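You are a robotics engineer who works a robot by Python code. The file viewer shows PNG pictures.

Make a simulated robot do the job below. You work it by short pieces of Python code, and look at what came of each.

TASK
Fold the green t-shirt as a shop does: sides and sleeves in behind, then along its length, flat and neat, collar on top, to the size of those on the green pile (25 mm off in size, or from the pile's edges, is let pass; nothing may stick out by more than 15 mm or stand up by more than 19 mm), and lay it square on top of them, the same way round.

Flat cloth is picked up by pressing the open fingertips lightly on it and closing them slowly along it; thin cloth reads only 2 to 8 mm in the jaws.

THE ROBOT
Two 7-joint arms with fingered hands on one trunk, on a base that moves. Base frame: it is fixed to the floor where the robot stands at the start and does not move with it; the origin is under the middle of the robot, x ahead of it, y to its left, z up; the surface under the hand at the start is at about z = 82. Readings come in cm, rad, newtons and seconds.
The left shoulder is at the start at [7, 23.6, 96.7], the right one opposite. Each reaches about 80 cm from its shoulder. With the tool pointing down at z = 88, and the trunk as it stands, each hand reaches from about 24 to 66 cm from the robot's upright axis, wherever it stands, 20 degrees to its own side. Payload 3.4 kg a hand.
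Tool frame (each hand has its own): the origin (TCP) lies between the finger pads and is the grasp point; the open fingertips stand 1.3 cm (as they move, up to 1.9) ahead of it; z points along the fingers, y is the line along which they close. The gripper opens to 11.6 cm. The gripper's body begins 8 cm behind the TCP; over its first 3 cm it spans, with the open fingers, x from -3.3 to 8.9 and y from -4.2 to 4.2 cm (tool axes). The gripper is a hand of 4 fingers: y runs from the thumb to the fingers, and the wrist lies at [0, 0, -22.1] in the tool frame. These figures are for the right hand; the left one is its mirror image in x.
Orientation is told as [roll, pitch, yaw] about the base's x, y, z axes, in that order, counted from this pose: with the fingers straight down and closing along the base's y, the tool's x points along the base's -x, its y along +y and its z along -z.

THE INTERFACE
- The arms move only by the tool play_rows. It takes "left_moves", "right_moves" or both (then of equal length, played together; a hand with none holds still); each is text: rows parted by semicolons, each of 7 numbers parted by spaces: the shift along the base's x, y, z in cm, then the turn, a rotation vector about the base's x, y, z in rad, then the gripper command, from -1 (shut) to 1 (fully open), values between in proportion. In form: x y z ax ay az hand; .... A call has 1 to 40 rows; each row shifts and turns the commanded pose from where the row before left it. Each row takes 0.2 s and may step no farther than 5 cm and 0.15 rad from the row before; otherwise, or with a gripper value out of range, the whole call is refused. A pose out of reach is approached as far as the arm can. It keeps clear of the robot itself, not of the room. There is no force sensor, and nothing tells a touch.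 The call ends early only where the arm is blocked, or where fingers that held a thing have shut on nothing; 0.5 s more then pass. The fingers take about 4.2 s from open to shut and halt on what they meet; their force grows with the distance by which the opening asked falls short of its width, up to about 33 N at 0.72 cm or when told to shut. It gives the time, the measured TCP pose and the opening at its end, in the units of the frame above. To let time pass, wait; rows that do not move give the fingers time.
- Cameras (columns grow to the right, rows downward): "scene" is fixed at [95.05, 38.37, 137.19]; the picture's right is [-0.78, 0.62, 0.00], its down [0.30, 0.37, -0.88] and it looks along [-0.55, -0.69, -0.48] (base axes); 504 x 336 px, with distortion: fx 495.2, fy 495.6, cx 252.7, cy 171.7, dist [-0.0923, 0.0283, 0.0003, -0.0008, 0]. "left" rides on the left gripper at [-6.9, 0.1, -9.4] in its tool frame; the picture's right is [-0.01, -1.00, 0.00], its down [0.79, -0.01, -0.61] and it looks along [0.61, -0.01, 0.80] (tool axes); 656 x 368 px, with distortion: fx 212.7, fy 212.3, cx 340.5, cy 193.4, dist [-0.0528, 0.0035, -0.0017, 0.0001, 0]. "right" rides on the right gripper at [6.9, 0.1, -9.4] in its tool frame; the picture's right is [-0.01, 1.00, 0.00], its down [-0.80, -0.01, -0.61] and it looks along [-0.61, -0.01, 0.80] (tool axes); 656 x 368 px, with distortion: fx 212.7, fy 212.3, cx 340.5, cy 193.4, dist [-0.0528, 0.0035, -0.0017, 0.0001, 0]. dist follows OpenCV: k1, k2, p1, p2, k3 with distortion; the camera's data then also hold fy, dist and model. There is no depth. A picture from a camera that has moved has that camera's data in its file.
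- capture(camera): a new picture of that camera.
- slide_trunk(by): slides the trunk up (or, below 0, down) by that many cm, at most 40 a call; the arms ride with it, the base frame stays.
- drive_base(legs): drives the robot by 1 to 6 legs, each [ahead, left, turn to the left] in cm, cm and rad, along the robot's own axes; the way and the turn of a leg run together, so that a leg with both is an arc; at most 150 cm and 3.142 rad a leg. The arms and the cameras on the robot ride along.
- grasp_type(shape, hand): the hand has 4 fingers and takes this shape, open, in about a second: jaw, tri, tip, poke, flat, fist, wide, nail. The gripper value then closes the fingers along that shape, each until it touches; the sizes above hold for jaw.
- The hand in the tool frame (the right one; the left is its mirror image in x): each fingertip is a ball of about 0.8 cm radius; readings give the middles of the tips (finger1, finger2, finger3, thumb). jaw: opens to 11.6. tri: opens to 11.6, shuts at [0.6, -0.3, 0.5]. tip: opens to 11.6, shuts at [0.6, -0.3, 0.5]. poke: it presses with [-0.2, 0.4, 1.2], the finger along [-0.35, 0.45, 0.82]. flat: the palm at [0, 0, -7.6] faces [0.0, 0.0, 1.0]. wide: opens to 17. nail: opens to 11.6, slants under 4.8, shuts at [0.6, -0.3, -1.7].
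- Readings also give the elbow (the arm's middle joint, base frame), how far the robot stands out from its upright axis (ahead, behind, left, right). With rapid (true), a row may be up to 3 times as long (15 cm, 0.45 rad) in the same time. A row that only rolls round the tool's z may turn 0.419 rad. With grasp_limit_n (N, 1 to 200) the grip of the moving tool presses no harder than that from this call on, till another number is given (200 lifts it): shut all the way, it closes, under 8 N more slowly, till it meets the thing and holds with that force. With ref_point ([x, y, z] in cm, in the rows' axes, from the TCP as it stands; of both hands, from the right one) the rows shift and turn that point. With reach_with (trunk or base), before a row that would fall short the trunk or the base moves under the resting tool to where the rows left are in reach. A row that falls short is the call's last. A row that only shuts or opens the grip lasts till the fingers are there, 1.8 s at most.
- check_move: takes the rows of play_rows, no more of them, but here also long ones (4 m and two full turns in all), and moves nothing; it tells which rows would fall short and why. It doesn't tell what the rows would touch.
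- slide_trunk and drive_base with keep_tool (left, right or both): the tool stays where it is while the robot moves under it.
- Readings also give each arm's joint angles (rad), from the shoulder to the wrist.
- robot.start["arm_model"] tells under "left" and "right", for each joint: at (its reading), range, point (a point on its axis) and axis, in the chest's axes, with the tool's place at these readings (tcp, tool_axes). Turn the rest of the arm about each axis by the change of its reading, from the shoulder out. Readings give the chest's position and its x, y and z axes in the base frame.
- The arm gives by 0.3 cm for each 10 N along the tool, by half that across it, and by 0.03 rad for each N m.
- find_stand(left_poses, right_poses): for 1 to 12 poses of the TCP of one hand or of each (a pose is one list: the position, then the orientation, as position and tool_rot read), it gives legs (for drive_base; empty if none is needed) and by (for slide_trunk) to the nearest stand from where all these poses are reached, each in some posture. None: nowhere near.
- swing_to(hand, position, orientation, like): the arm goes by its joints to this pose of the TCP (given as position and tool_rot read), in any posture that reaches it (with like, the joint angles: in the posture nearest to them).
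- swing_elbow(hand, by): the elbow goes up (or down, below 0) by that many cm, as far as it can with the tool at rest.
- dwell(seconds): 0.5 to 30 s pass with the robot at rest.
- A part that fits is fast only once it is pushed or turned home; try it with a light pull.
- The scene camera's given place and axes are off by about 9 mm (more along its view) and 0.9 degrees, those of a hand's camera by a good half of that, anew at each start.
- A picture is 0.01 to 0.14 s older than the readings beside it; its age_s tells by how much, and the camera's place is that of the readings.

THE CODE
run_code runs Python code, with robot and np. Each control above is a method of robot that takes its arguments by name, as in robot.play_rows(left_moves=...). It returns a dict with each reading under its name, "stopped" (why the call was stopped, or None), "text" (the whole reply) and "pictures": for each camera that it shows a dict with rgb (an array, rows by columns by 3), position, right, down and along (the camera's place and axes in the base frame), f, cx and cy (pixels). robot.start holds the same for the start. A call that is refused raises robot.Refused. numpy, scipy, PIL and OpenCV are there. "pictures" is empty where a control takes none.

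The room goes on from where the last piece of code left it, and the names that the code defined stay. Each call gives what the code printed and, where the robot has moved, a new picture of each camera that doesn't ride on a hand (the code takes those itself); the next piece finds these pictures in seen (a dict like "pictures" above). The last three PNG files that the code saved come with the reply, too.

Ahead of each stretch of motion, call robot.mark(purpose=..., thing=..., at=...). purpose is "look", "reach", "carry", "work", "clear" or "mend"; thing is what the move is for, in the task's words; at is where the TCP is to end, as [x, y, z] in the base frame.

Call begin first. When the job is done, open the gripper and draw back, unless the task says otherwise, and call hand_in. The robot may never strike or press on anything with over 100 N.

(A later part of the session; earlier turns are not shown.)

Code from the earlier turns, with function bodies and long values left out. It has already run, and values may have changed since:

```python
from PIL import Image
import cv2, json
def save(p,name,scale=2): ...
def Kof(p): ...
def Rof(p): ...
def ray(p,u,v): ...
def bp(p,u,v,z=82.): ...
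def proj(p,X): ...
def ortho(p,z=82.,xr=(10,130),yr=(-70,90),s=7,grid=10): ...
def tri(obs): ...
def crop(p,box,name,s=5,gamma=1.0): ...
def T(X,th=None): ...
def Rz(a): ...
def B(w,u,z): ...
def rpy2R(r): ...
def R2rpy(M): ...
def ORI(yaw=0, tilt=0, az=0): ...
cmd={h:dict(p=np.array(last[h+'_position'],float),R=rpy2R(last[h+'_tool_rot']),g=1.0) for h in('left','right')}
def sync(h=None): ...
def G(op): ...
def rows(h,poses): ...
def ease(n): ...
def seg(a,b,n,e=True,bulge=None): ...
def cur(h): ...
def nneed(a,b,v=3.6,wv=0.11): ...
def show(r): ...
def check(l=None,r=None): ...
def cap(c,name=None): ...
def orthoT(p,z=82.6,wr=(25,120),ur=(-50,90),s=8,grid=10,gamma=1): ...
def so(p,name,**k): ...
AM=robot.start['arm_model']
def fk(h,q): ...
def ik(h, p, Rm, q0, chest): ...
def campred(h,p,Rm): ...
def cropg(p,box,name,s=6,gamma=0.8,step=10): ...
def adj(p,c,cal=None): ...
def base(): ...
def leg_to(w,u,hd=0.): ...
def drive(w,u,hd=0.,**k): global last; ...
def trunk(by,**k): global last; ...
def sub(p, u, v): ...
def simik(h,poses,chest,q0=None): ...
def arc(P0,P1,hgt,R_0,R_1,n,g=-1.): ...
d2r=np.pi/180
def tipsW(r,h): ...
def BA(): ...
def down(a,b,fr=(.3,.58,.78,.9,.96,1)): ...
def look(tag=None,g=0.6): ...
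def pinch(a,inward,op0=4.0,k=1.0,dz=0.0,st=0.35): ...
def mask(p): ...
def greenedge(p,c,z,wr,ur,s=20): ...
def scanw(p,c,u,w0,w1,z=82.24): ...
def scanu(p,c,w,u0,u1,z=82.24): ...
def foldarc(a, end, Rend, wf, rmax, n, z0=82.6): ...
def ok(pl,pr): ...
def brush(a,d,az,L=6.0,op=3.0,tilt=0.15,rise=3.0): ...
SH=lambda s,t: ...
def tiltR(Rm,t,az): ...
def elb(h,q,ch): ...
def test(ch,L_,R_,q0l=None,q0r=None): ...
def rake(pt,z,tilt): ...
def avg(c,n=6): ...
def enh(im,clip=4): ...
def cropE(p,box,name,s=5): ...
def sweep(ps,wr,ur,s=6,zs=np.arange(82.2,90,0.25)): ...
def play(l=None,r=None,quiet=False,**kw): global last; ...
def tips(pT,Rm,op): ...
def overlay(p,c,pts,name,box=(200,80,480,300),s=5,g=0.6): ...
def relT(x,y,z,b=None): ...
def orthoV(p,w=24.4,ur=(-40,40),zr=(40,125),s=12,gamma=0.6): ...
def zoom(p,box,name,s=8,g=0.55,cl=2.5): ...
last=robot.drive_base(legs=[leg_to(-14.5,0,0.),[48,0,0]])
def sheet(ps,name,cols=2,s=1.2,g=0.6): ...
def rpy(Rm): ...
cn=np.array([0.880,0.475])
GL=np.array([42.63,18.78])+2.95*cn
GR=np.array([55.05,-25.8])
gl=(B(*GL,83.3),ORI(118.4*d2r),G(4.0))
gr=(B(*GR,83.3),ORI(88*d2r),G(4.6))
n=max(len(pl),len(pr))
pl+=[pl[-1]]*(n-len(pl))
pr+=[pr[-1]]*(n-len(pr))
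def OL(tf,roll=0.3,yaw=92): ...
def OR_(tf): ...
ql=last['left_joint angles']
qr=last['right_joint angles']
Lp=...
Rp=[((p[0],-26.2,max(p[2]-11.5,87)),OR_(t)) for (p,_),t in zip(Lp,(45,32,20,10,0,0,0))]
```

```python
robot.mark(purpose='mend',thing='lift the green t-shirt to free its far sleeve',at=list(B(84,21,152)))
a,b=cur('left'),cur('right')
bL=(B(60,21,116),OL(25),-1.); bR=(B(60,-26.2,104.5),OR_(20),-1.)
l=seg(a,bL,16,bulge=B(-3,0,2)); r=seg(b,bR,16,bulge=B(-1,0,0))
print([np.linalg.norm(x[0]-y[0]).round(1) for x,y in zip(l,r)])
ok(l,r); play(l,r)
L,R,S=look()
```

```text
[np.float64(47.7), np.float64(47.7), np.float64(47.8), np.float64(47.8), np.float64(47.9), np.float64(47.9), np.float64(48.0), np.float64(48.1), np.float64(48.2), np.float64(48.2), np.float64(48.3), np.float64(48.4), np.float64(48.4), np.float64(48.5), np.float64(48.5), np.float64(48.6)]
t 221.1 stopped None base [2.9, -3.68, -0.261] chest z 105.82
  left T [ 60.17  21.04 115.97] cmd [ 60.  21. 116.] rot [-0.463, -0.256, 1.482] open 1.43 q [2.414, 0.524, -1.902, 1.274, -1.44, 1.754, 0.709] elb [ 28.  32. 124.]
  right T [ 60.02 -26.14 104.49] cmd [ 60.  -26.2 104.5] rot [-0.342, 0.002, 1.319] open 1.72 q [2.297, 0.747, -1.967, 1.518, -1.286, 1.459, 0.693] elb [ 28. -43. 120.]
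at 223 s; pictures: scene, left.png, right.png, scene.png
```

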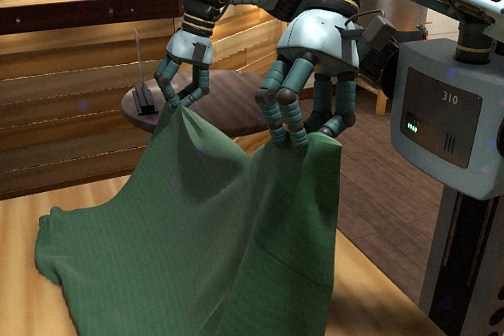

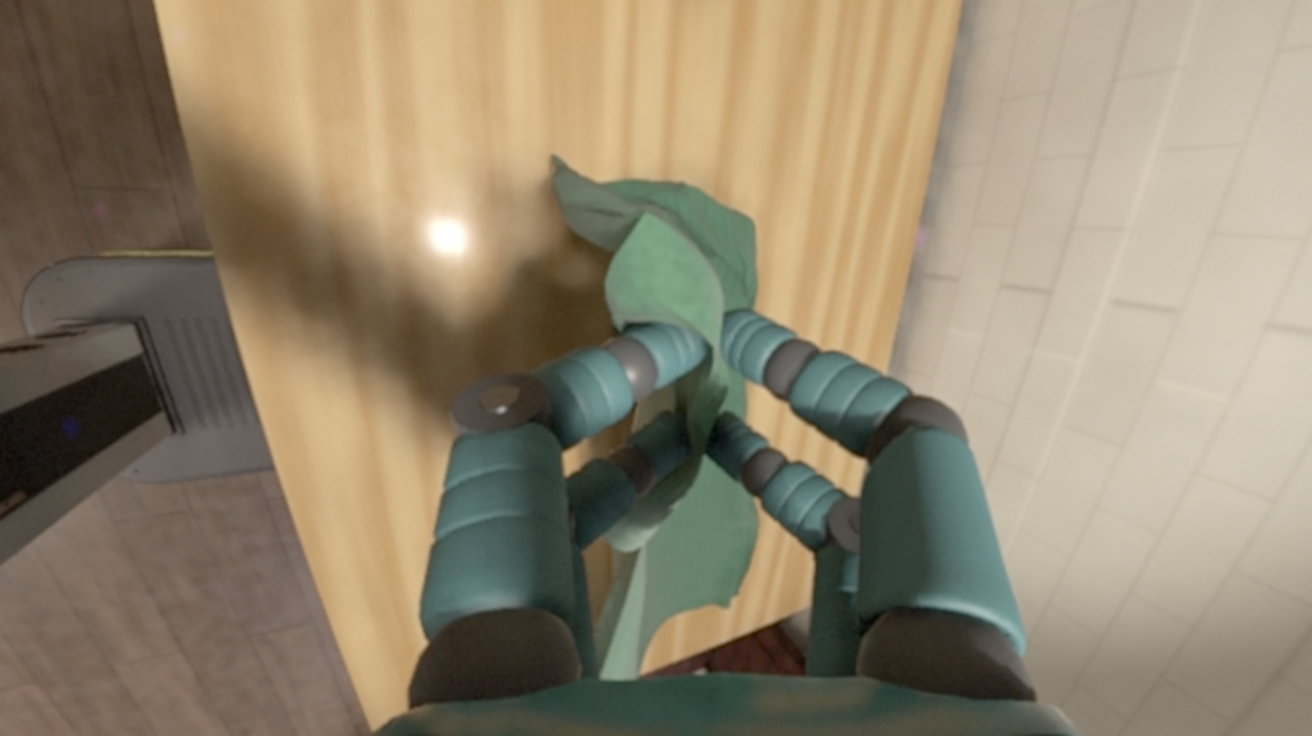

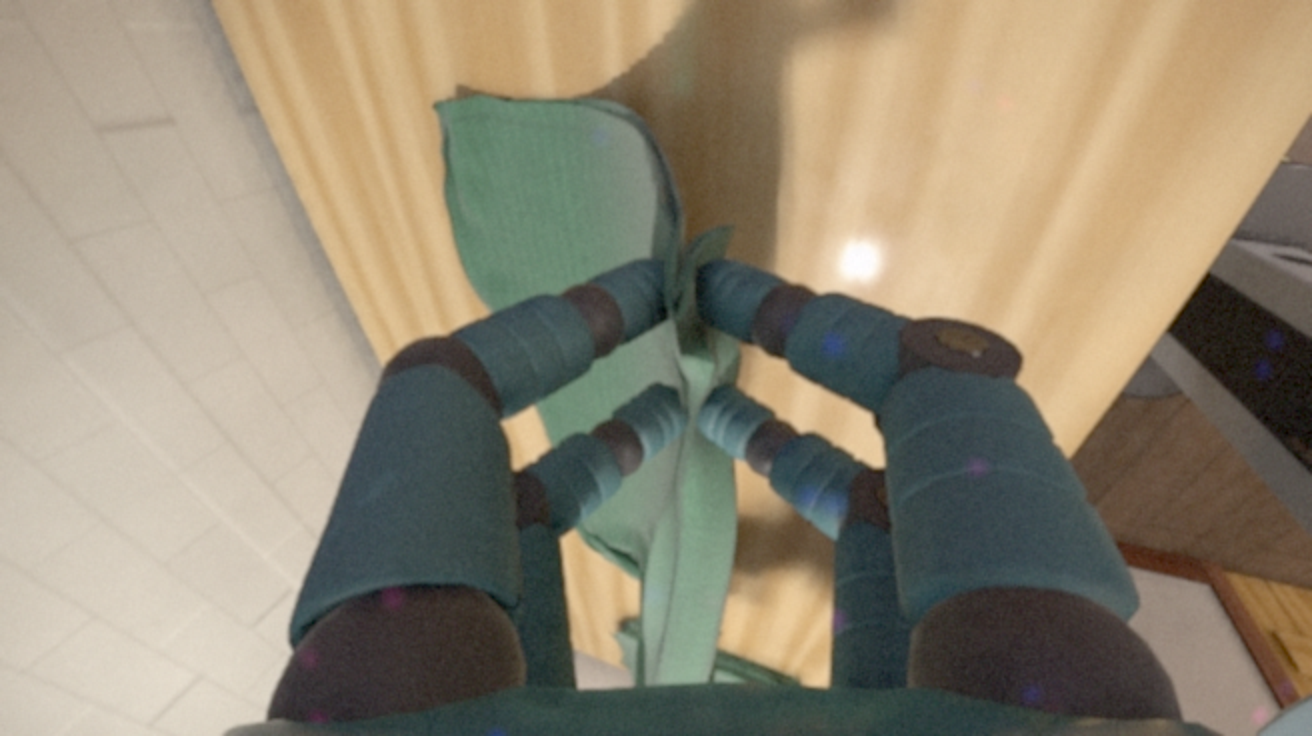

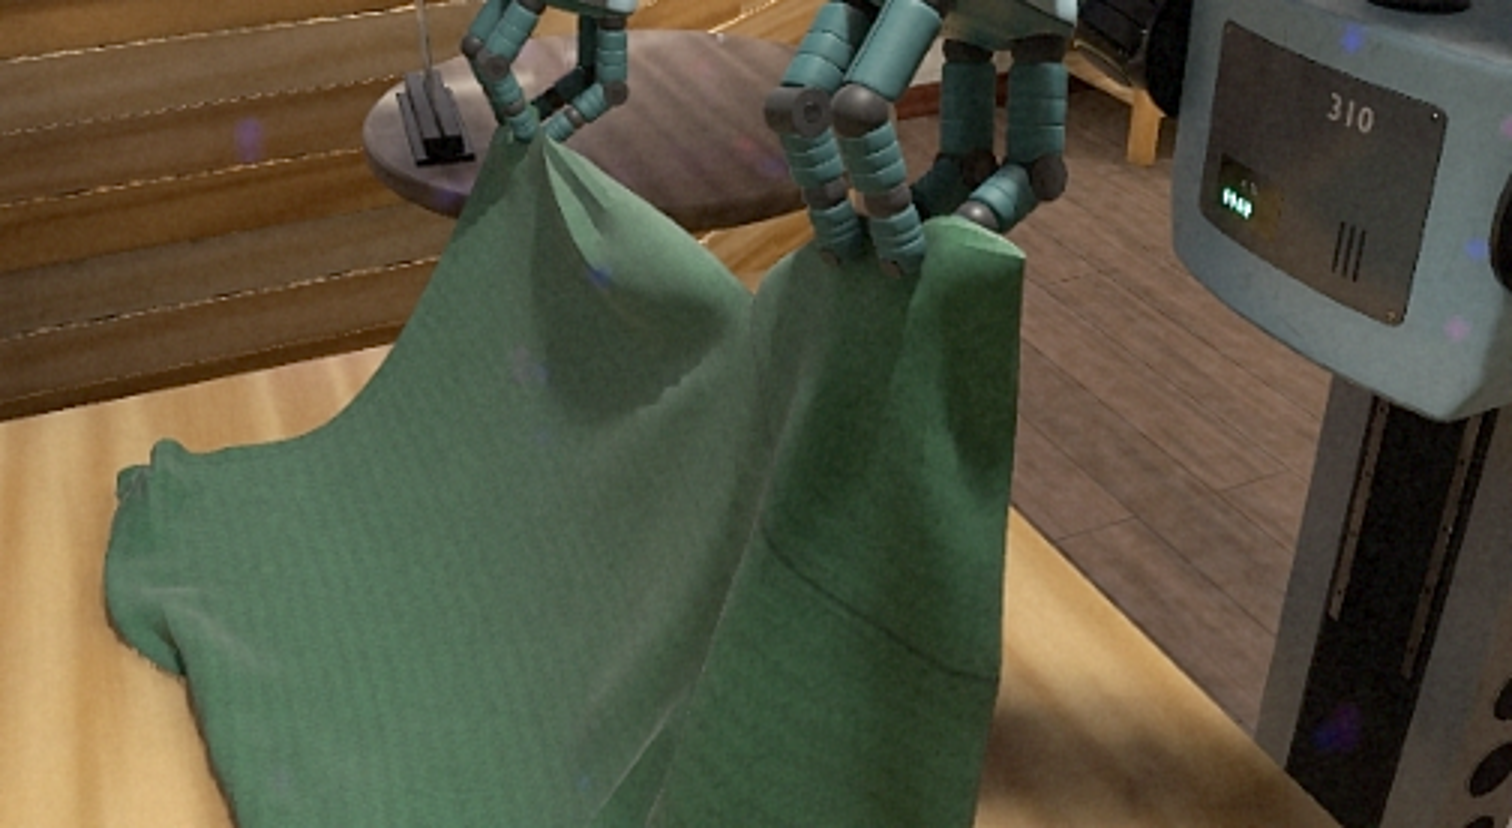

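```python
trunk(36.5)
L,R,S=look()
S=avg('scene'); crop(S,(0,0,504,336),'scene.png',3,0.7)
```

```text
t 228.1 stopped None base [2.9, -3.68, -0.261] chest z 142.24
  left T [ 60.12  21.02 152.38] cmd [ 60.12  21.02 152.38] rot [-0.462, -0.258, 1.48] open 1.43 q [2.419, 0.527, -1.908, 1.281, -1.436, 1.754, 0.71] elb [ 28.  32. 160.]
  right T [ 60.09 -26.2  140.88] cmd [ 60.09 -26.2  140.88] rot [-0.342, 0.002, 1.319] open 1.72 q [2.295, 0.749, -1.967, 1.52, -1.288, 1.459, 0.693] elb [ 28. -43. 156.]
at 231 s; pictures: scene, left.png, right.png, scene.png
```

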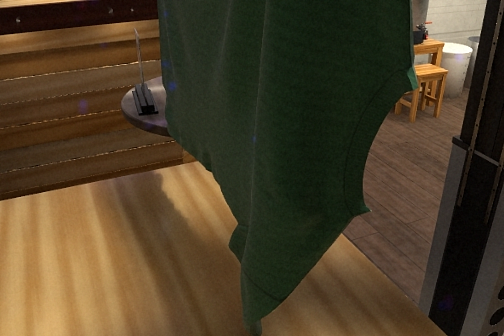

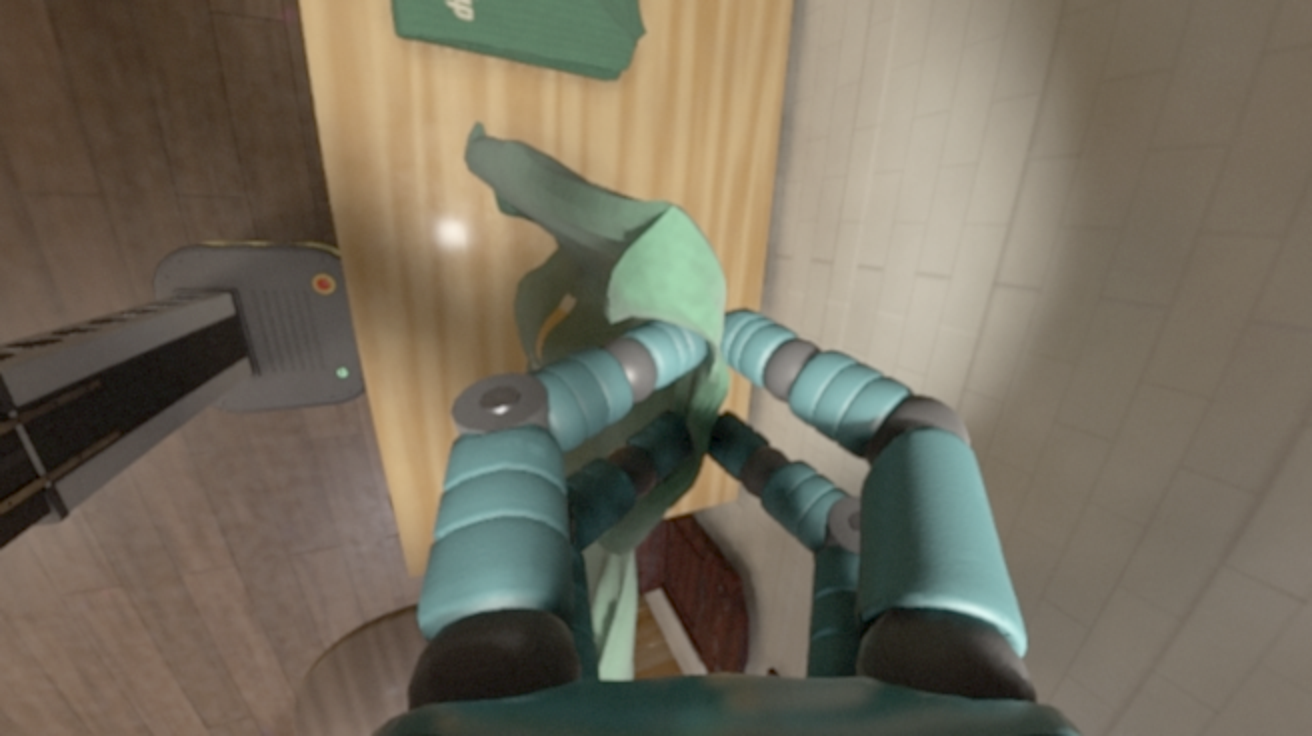

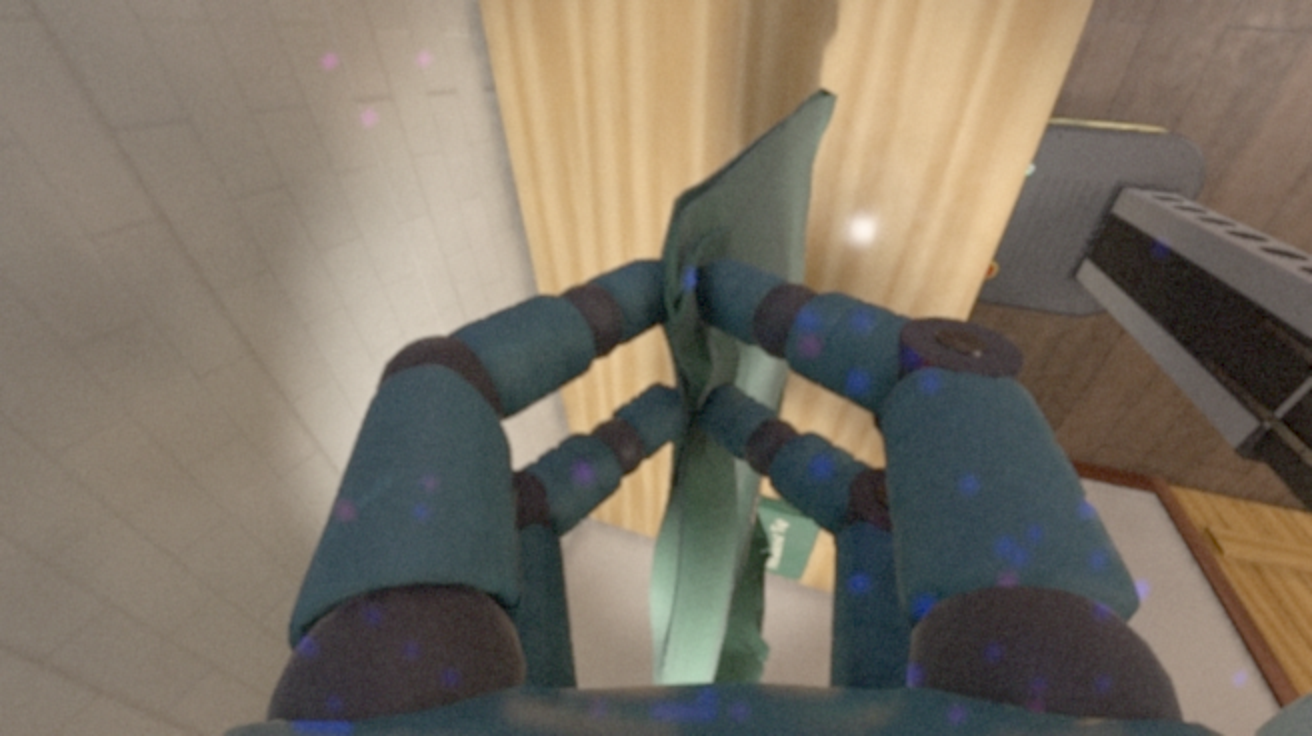

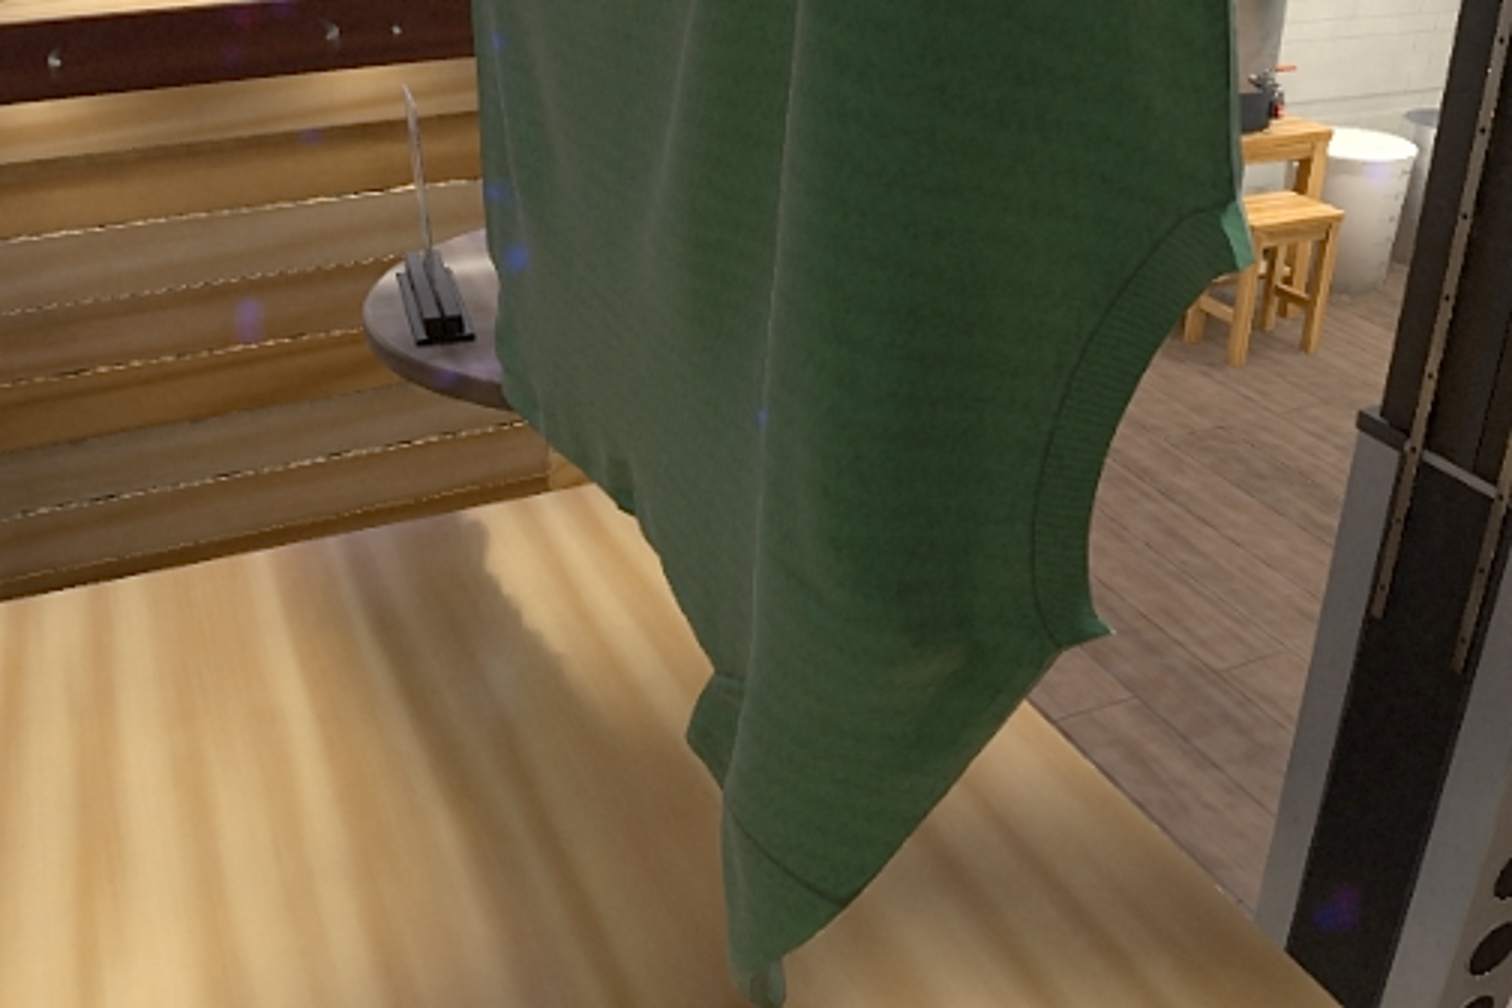

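```python
La=adj(avg('left'),'left'); Sa=adj(avg('scene'),'scene'); Ra=adj(avg('right'),'right')
for n,l_,s_ in [('near collar tip',(478,123),(1251,265)),('far collar tip',(505,213),(1113,632))]:
    X,e=tri([(La,l_[0]/2-.5,l_[1]/2-.5),(Sa,s_[0]/3-.5,s_[1]/3-.5)]); print(n,T(X).round(1),e)
zoom(La,(210,40,380,240),'left.png',6,g=0.5)
Image.fromarray(orthoV(Sa,w=59,ur=(-40,45),zr=(75,130),s=14,gamma=0.55)).save('o.png')
```

```text
near collar tip [ 55.5  32.7 124.3] [array([-0.4, -0.4]), array([-0.9, -0. ])]
far collar tip [ 56.7  27.9 110.5] [array([-6.6, -5.8]), array([-16.6,  -3. ])]
at 231 s; pictures: left.png, o.png
```

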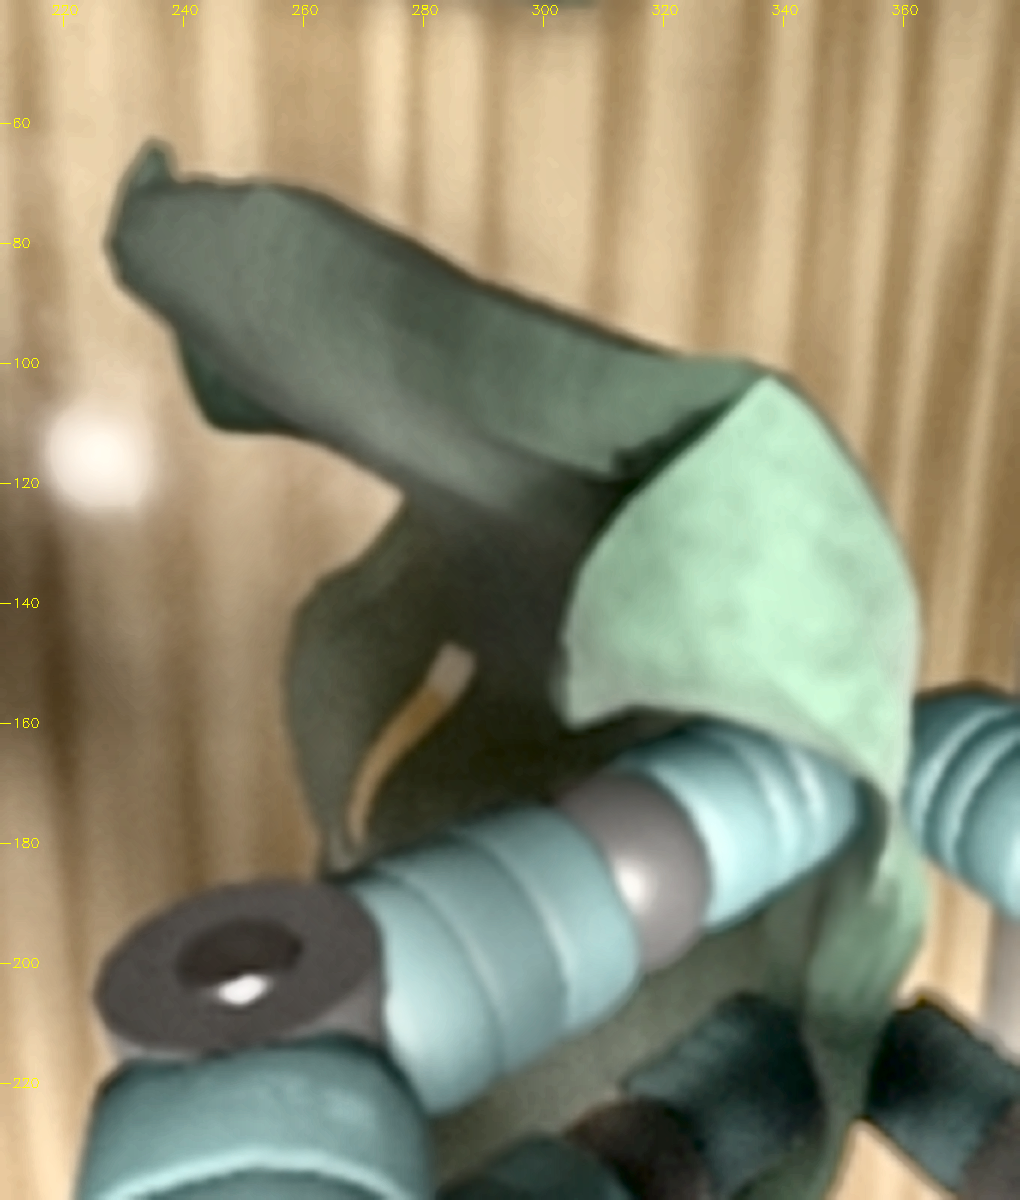

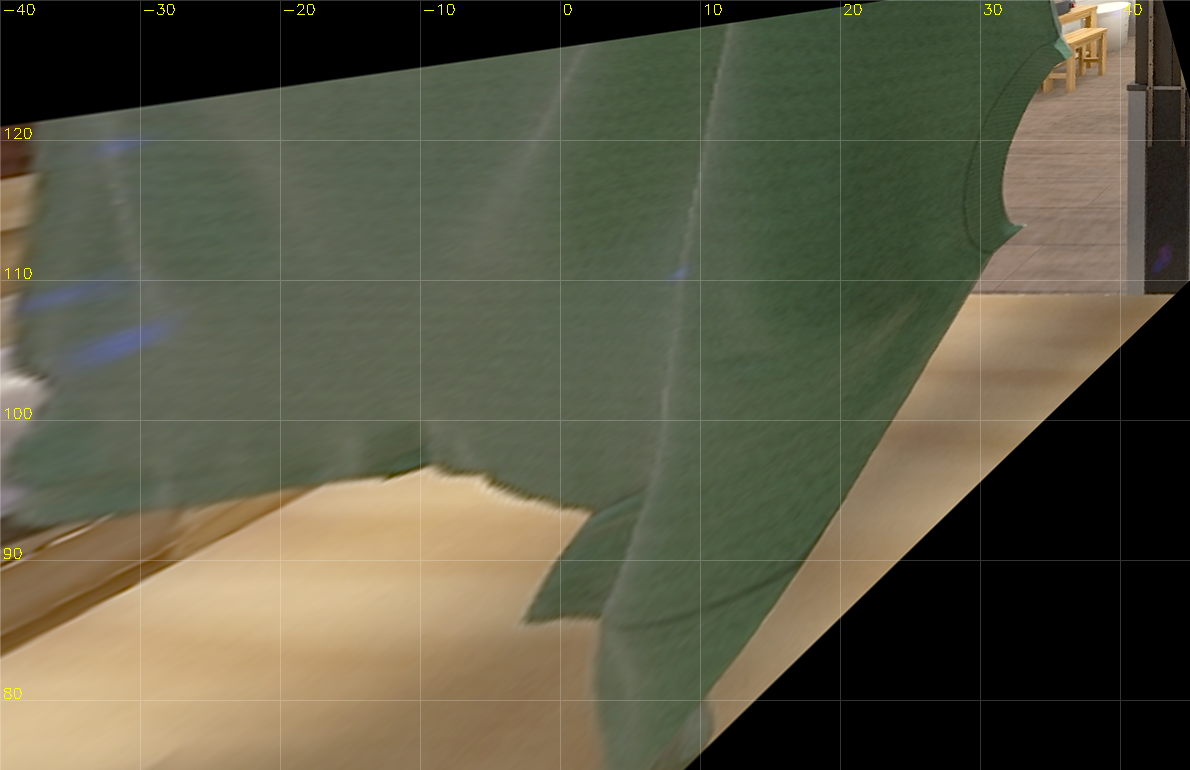

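```python
robot.mark(purpose='carry',thing='green t-shirt',at=list(B(100,21,153)))
drive(27,-3,0.)
a,b=cur('left'),cur('right'); uL=T(a[0])[1]; uR=T(b[0])[1]; print(uL,uR)
bL=(B(100,uL,153),OL(52),-1.); bR=(B(100,uR,141.5),OR_(42),-1.)
l=seg(a,bL,12); r=seg(b,bR,12)
ok(l,r); play(l,r)
L,R,S=look(); crop(S,(0,0,504,336),'scene.png',3,0.7)
```

```text
t 234.2 stopped None base [25.61, -9.62, -0.251] chest z 142.23
  left T [ 83.29  21.54 152.53] cmd [ 83.29  21.54 152.53] rot [-0.464, -0.257, 1.49] open 1.43 q [2.421, 0.527, -1.906, 1.279, -1.435, 1.756, 0.709] elb [ 52.  32. 160.]
  right T [ 83.69 -25.7  141.03] cmd [ 83.69 -25.7  141.03] rot [-0.347, 0.002, 1.33] open 1.72 q [2.299, 0.75, -1.965, 1.524, -1.29, 1.459, 0.696] elb [ 52. -43. 156.]
base T [27.2   -2.931  0.001]
21.537988417361213 -25.703867611194102
t 238.3 stopped None base [25.61, -9.62, -0.251] chest z 142.23
  left T [100.18  21.51 152.88] cmd [100.    21.54 153.  ] rot [-0.93, -0.152, 1.583] open 1.39 q [2.199, 0.34, -1.946, 0.908, -1.758, 1.223, 0.749] elb [ 57.  27. 157.]
  right T [100.06 -25.66 141.43] cmd [100.  -25.7 141.5] rot [-0.733, 0.002, 1.318] open 1.67 q [2.075, 0.518, -1.944, 1.075, -1.524, 1.047, 0.585] elb [ 57. -38. 153.]
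at 240 s; pictures: scene, left.png, right.png, scene.png
```

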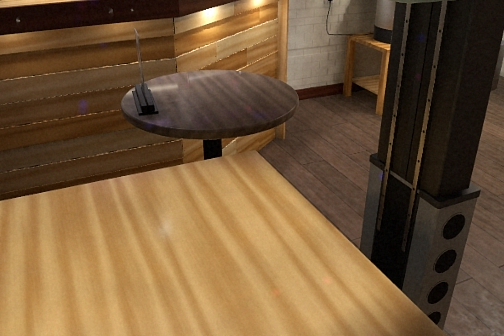

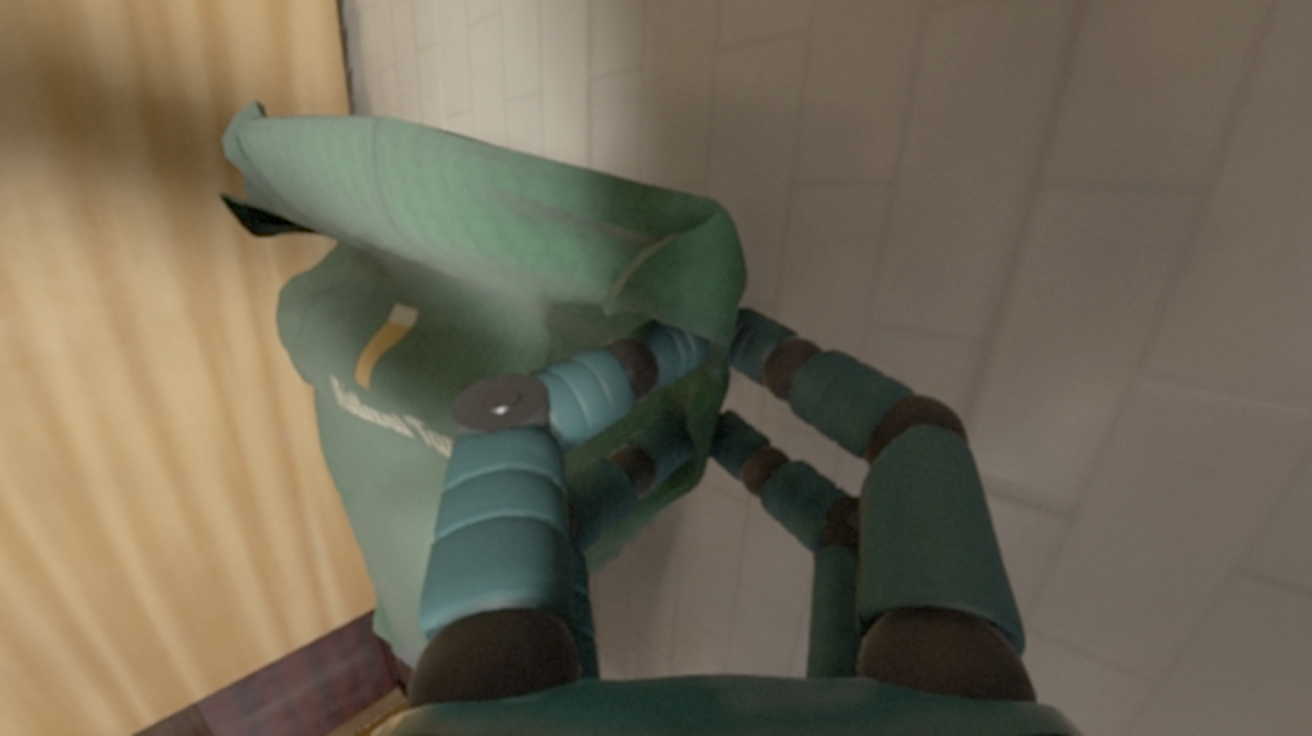

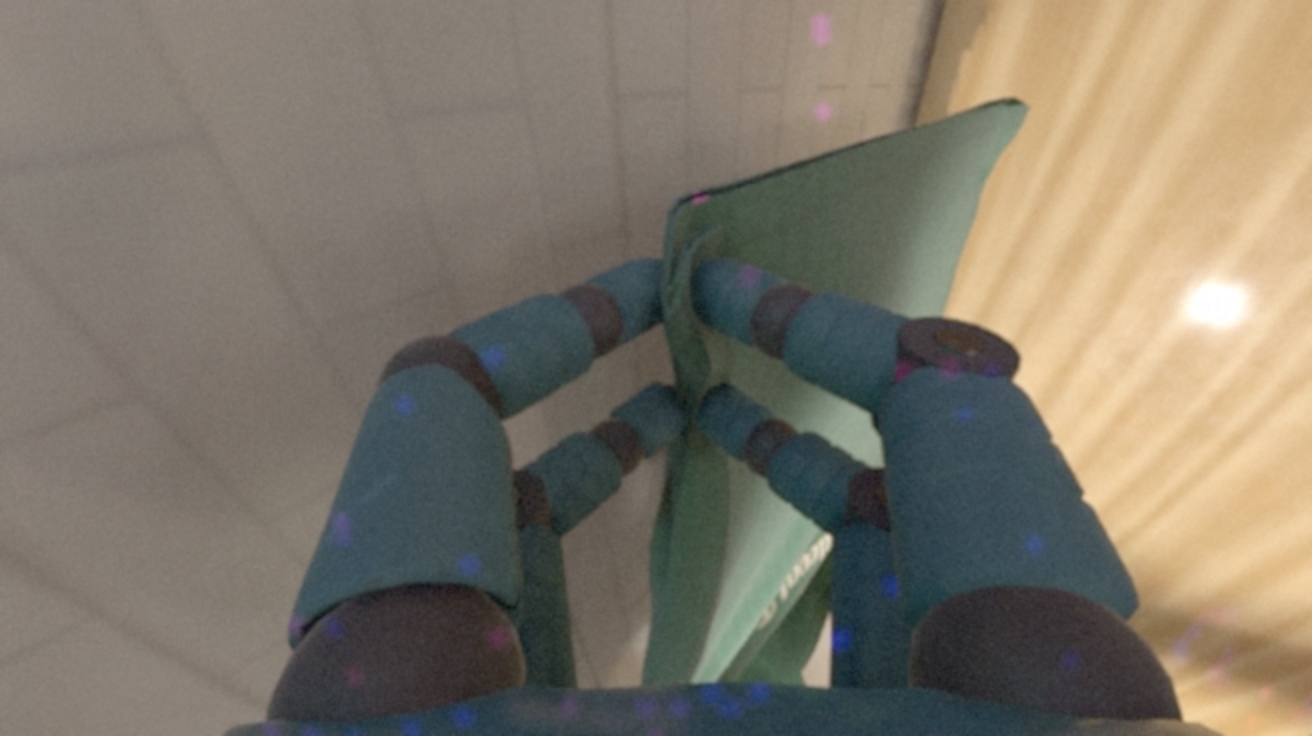

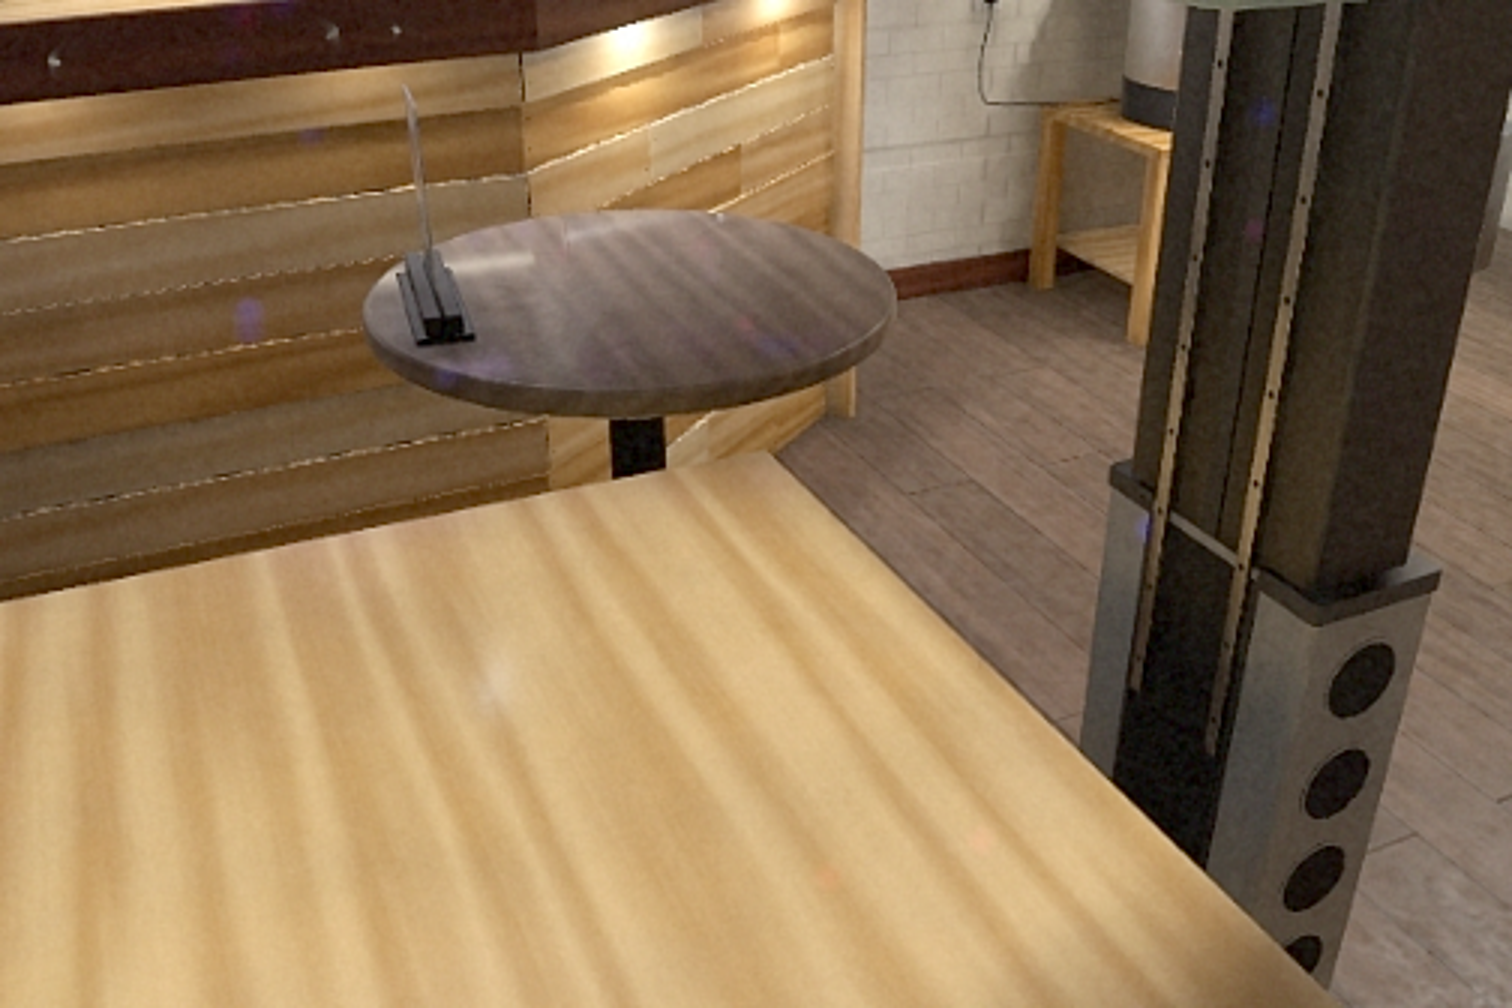

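```python
robot.mark(purpose='carry',thing='lay the green t-shirt face-down',at=list(B(56,uL,112)))
a,b=cur('left'),cur('right')
bL=(B(56,uL,112),OL(0),-1.); bR=(B(56,uR,100.5),OR_(0),-1.)
l=seg(a,bL,24); r=seg(b,bR,24)
ok(l,r); play(l,r)
L,R,S=look(); crop(S,(0,0,504,336),'scene.png',3,0.7)
```

```text
t 246.0 stopped None base [25.61, -9.62, -0.251] chest z 142.23
  left T [ 56.03  21.58 111.91] cmd [ 56.    21.54 112.  ] rot [-0.014, -0.3, 1.354] open 1.36 q [1.822, 1.019, -2.22, 2.499, -1.878, 1.508, 1.525] elb [ 51.  43. 145.]
  right T [ 55.92 -25.59 100.43] cmd [ 56.  -25.7 100.5] rot [0.002, 0.002, 1.314] open 1.62 q [1.368, 1.15, -2.149, 2.304, -2.199, 1.098, 1.344] elb [ 47. -50. 138.]
at 248 s; pictures: scene, left.png, right.png, scene.png
```

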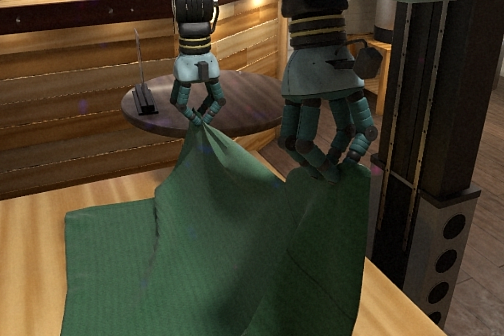

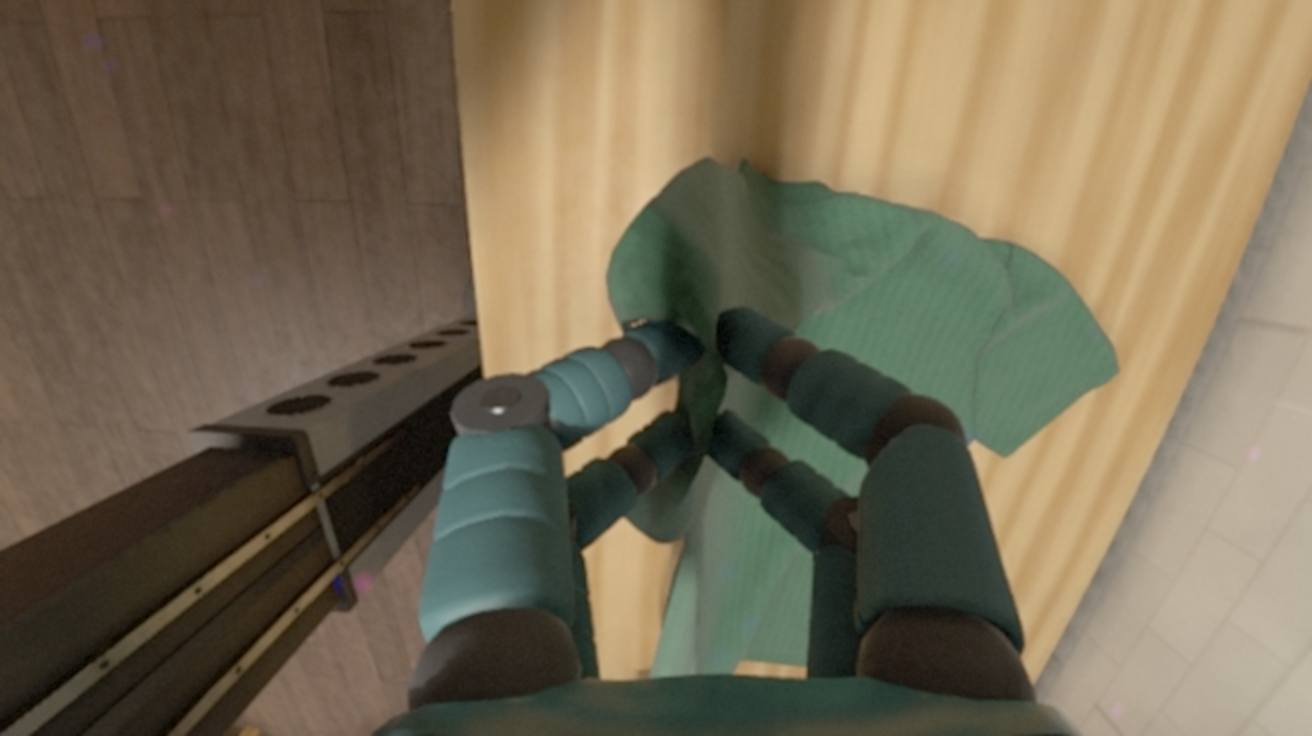

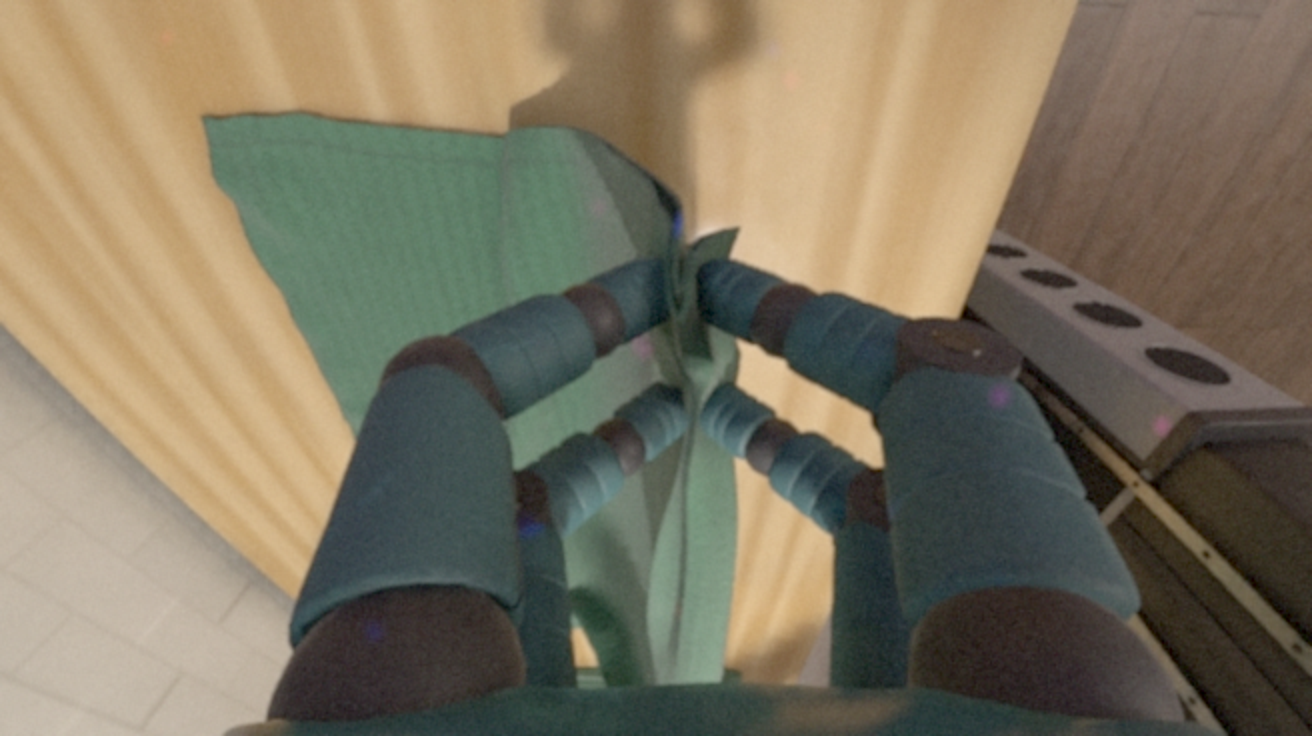

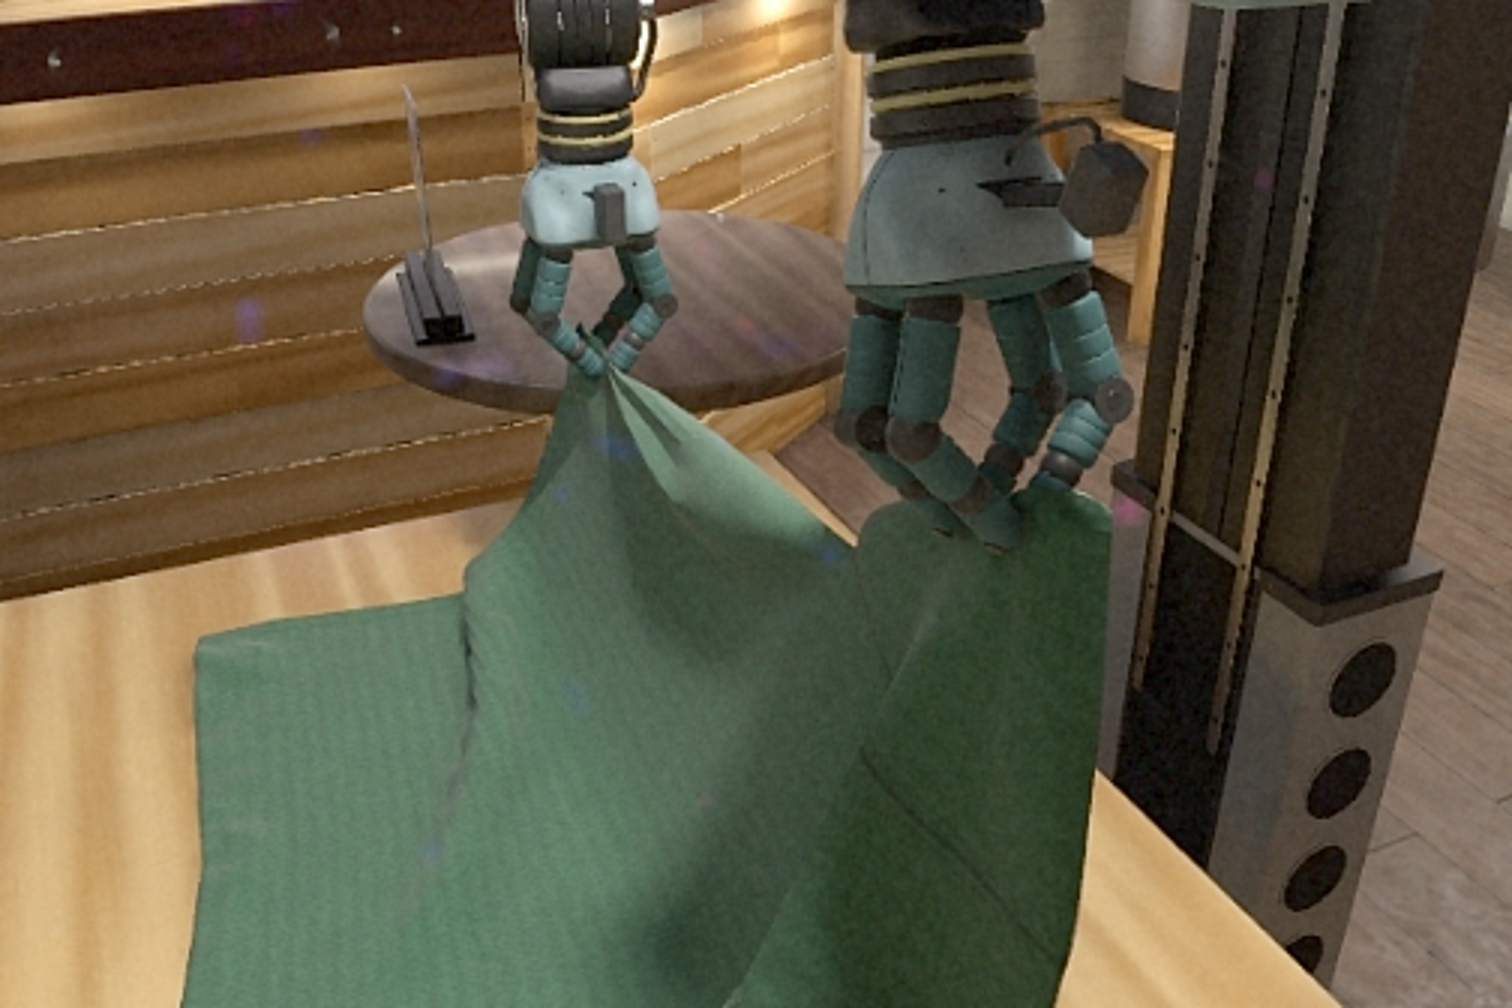

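```python
La=adj(avg('left',10),'left'); Sa=adj(avg('scene',10),'scene'); Ra=adj(avg('right',10),'right')
def soE(p,name,cl=3,**k):
    im=orthoT(p,**k); lab=cv2.cvtColor(im,cv2.COLOR_RGB2LAB); lab[...,0]=cv2.createCLAHE(cl,(3,3)).apply(lab[...,0]); Image.fromarray(cv2.cvtColor(lab,cv2.COLOR_LAB2RGB)).save(name)
soE(La,'a.png',z=82.4,wr=(45,110),ur=(-35,45),s=16,gamma=0.6)
soE(Sa,'b.png',z=82.4,wr=(45,110),ur=(-40,20),s=14,gamma=0.7)
zoom(La,(330,60,580,260),'left.png',6,g=0.6)
```

```text
at 249 s; pictures: a.png, b.png, left.png
```

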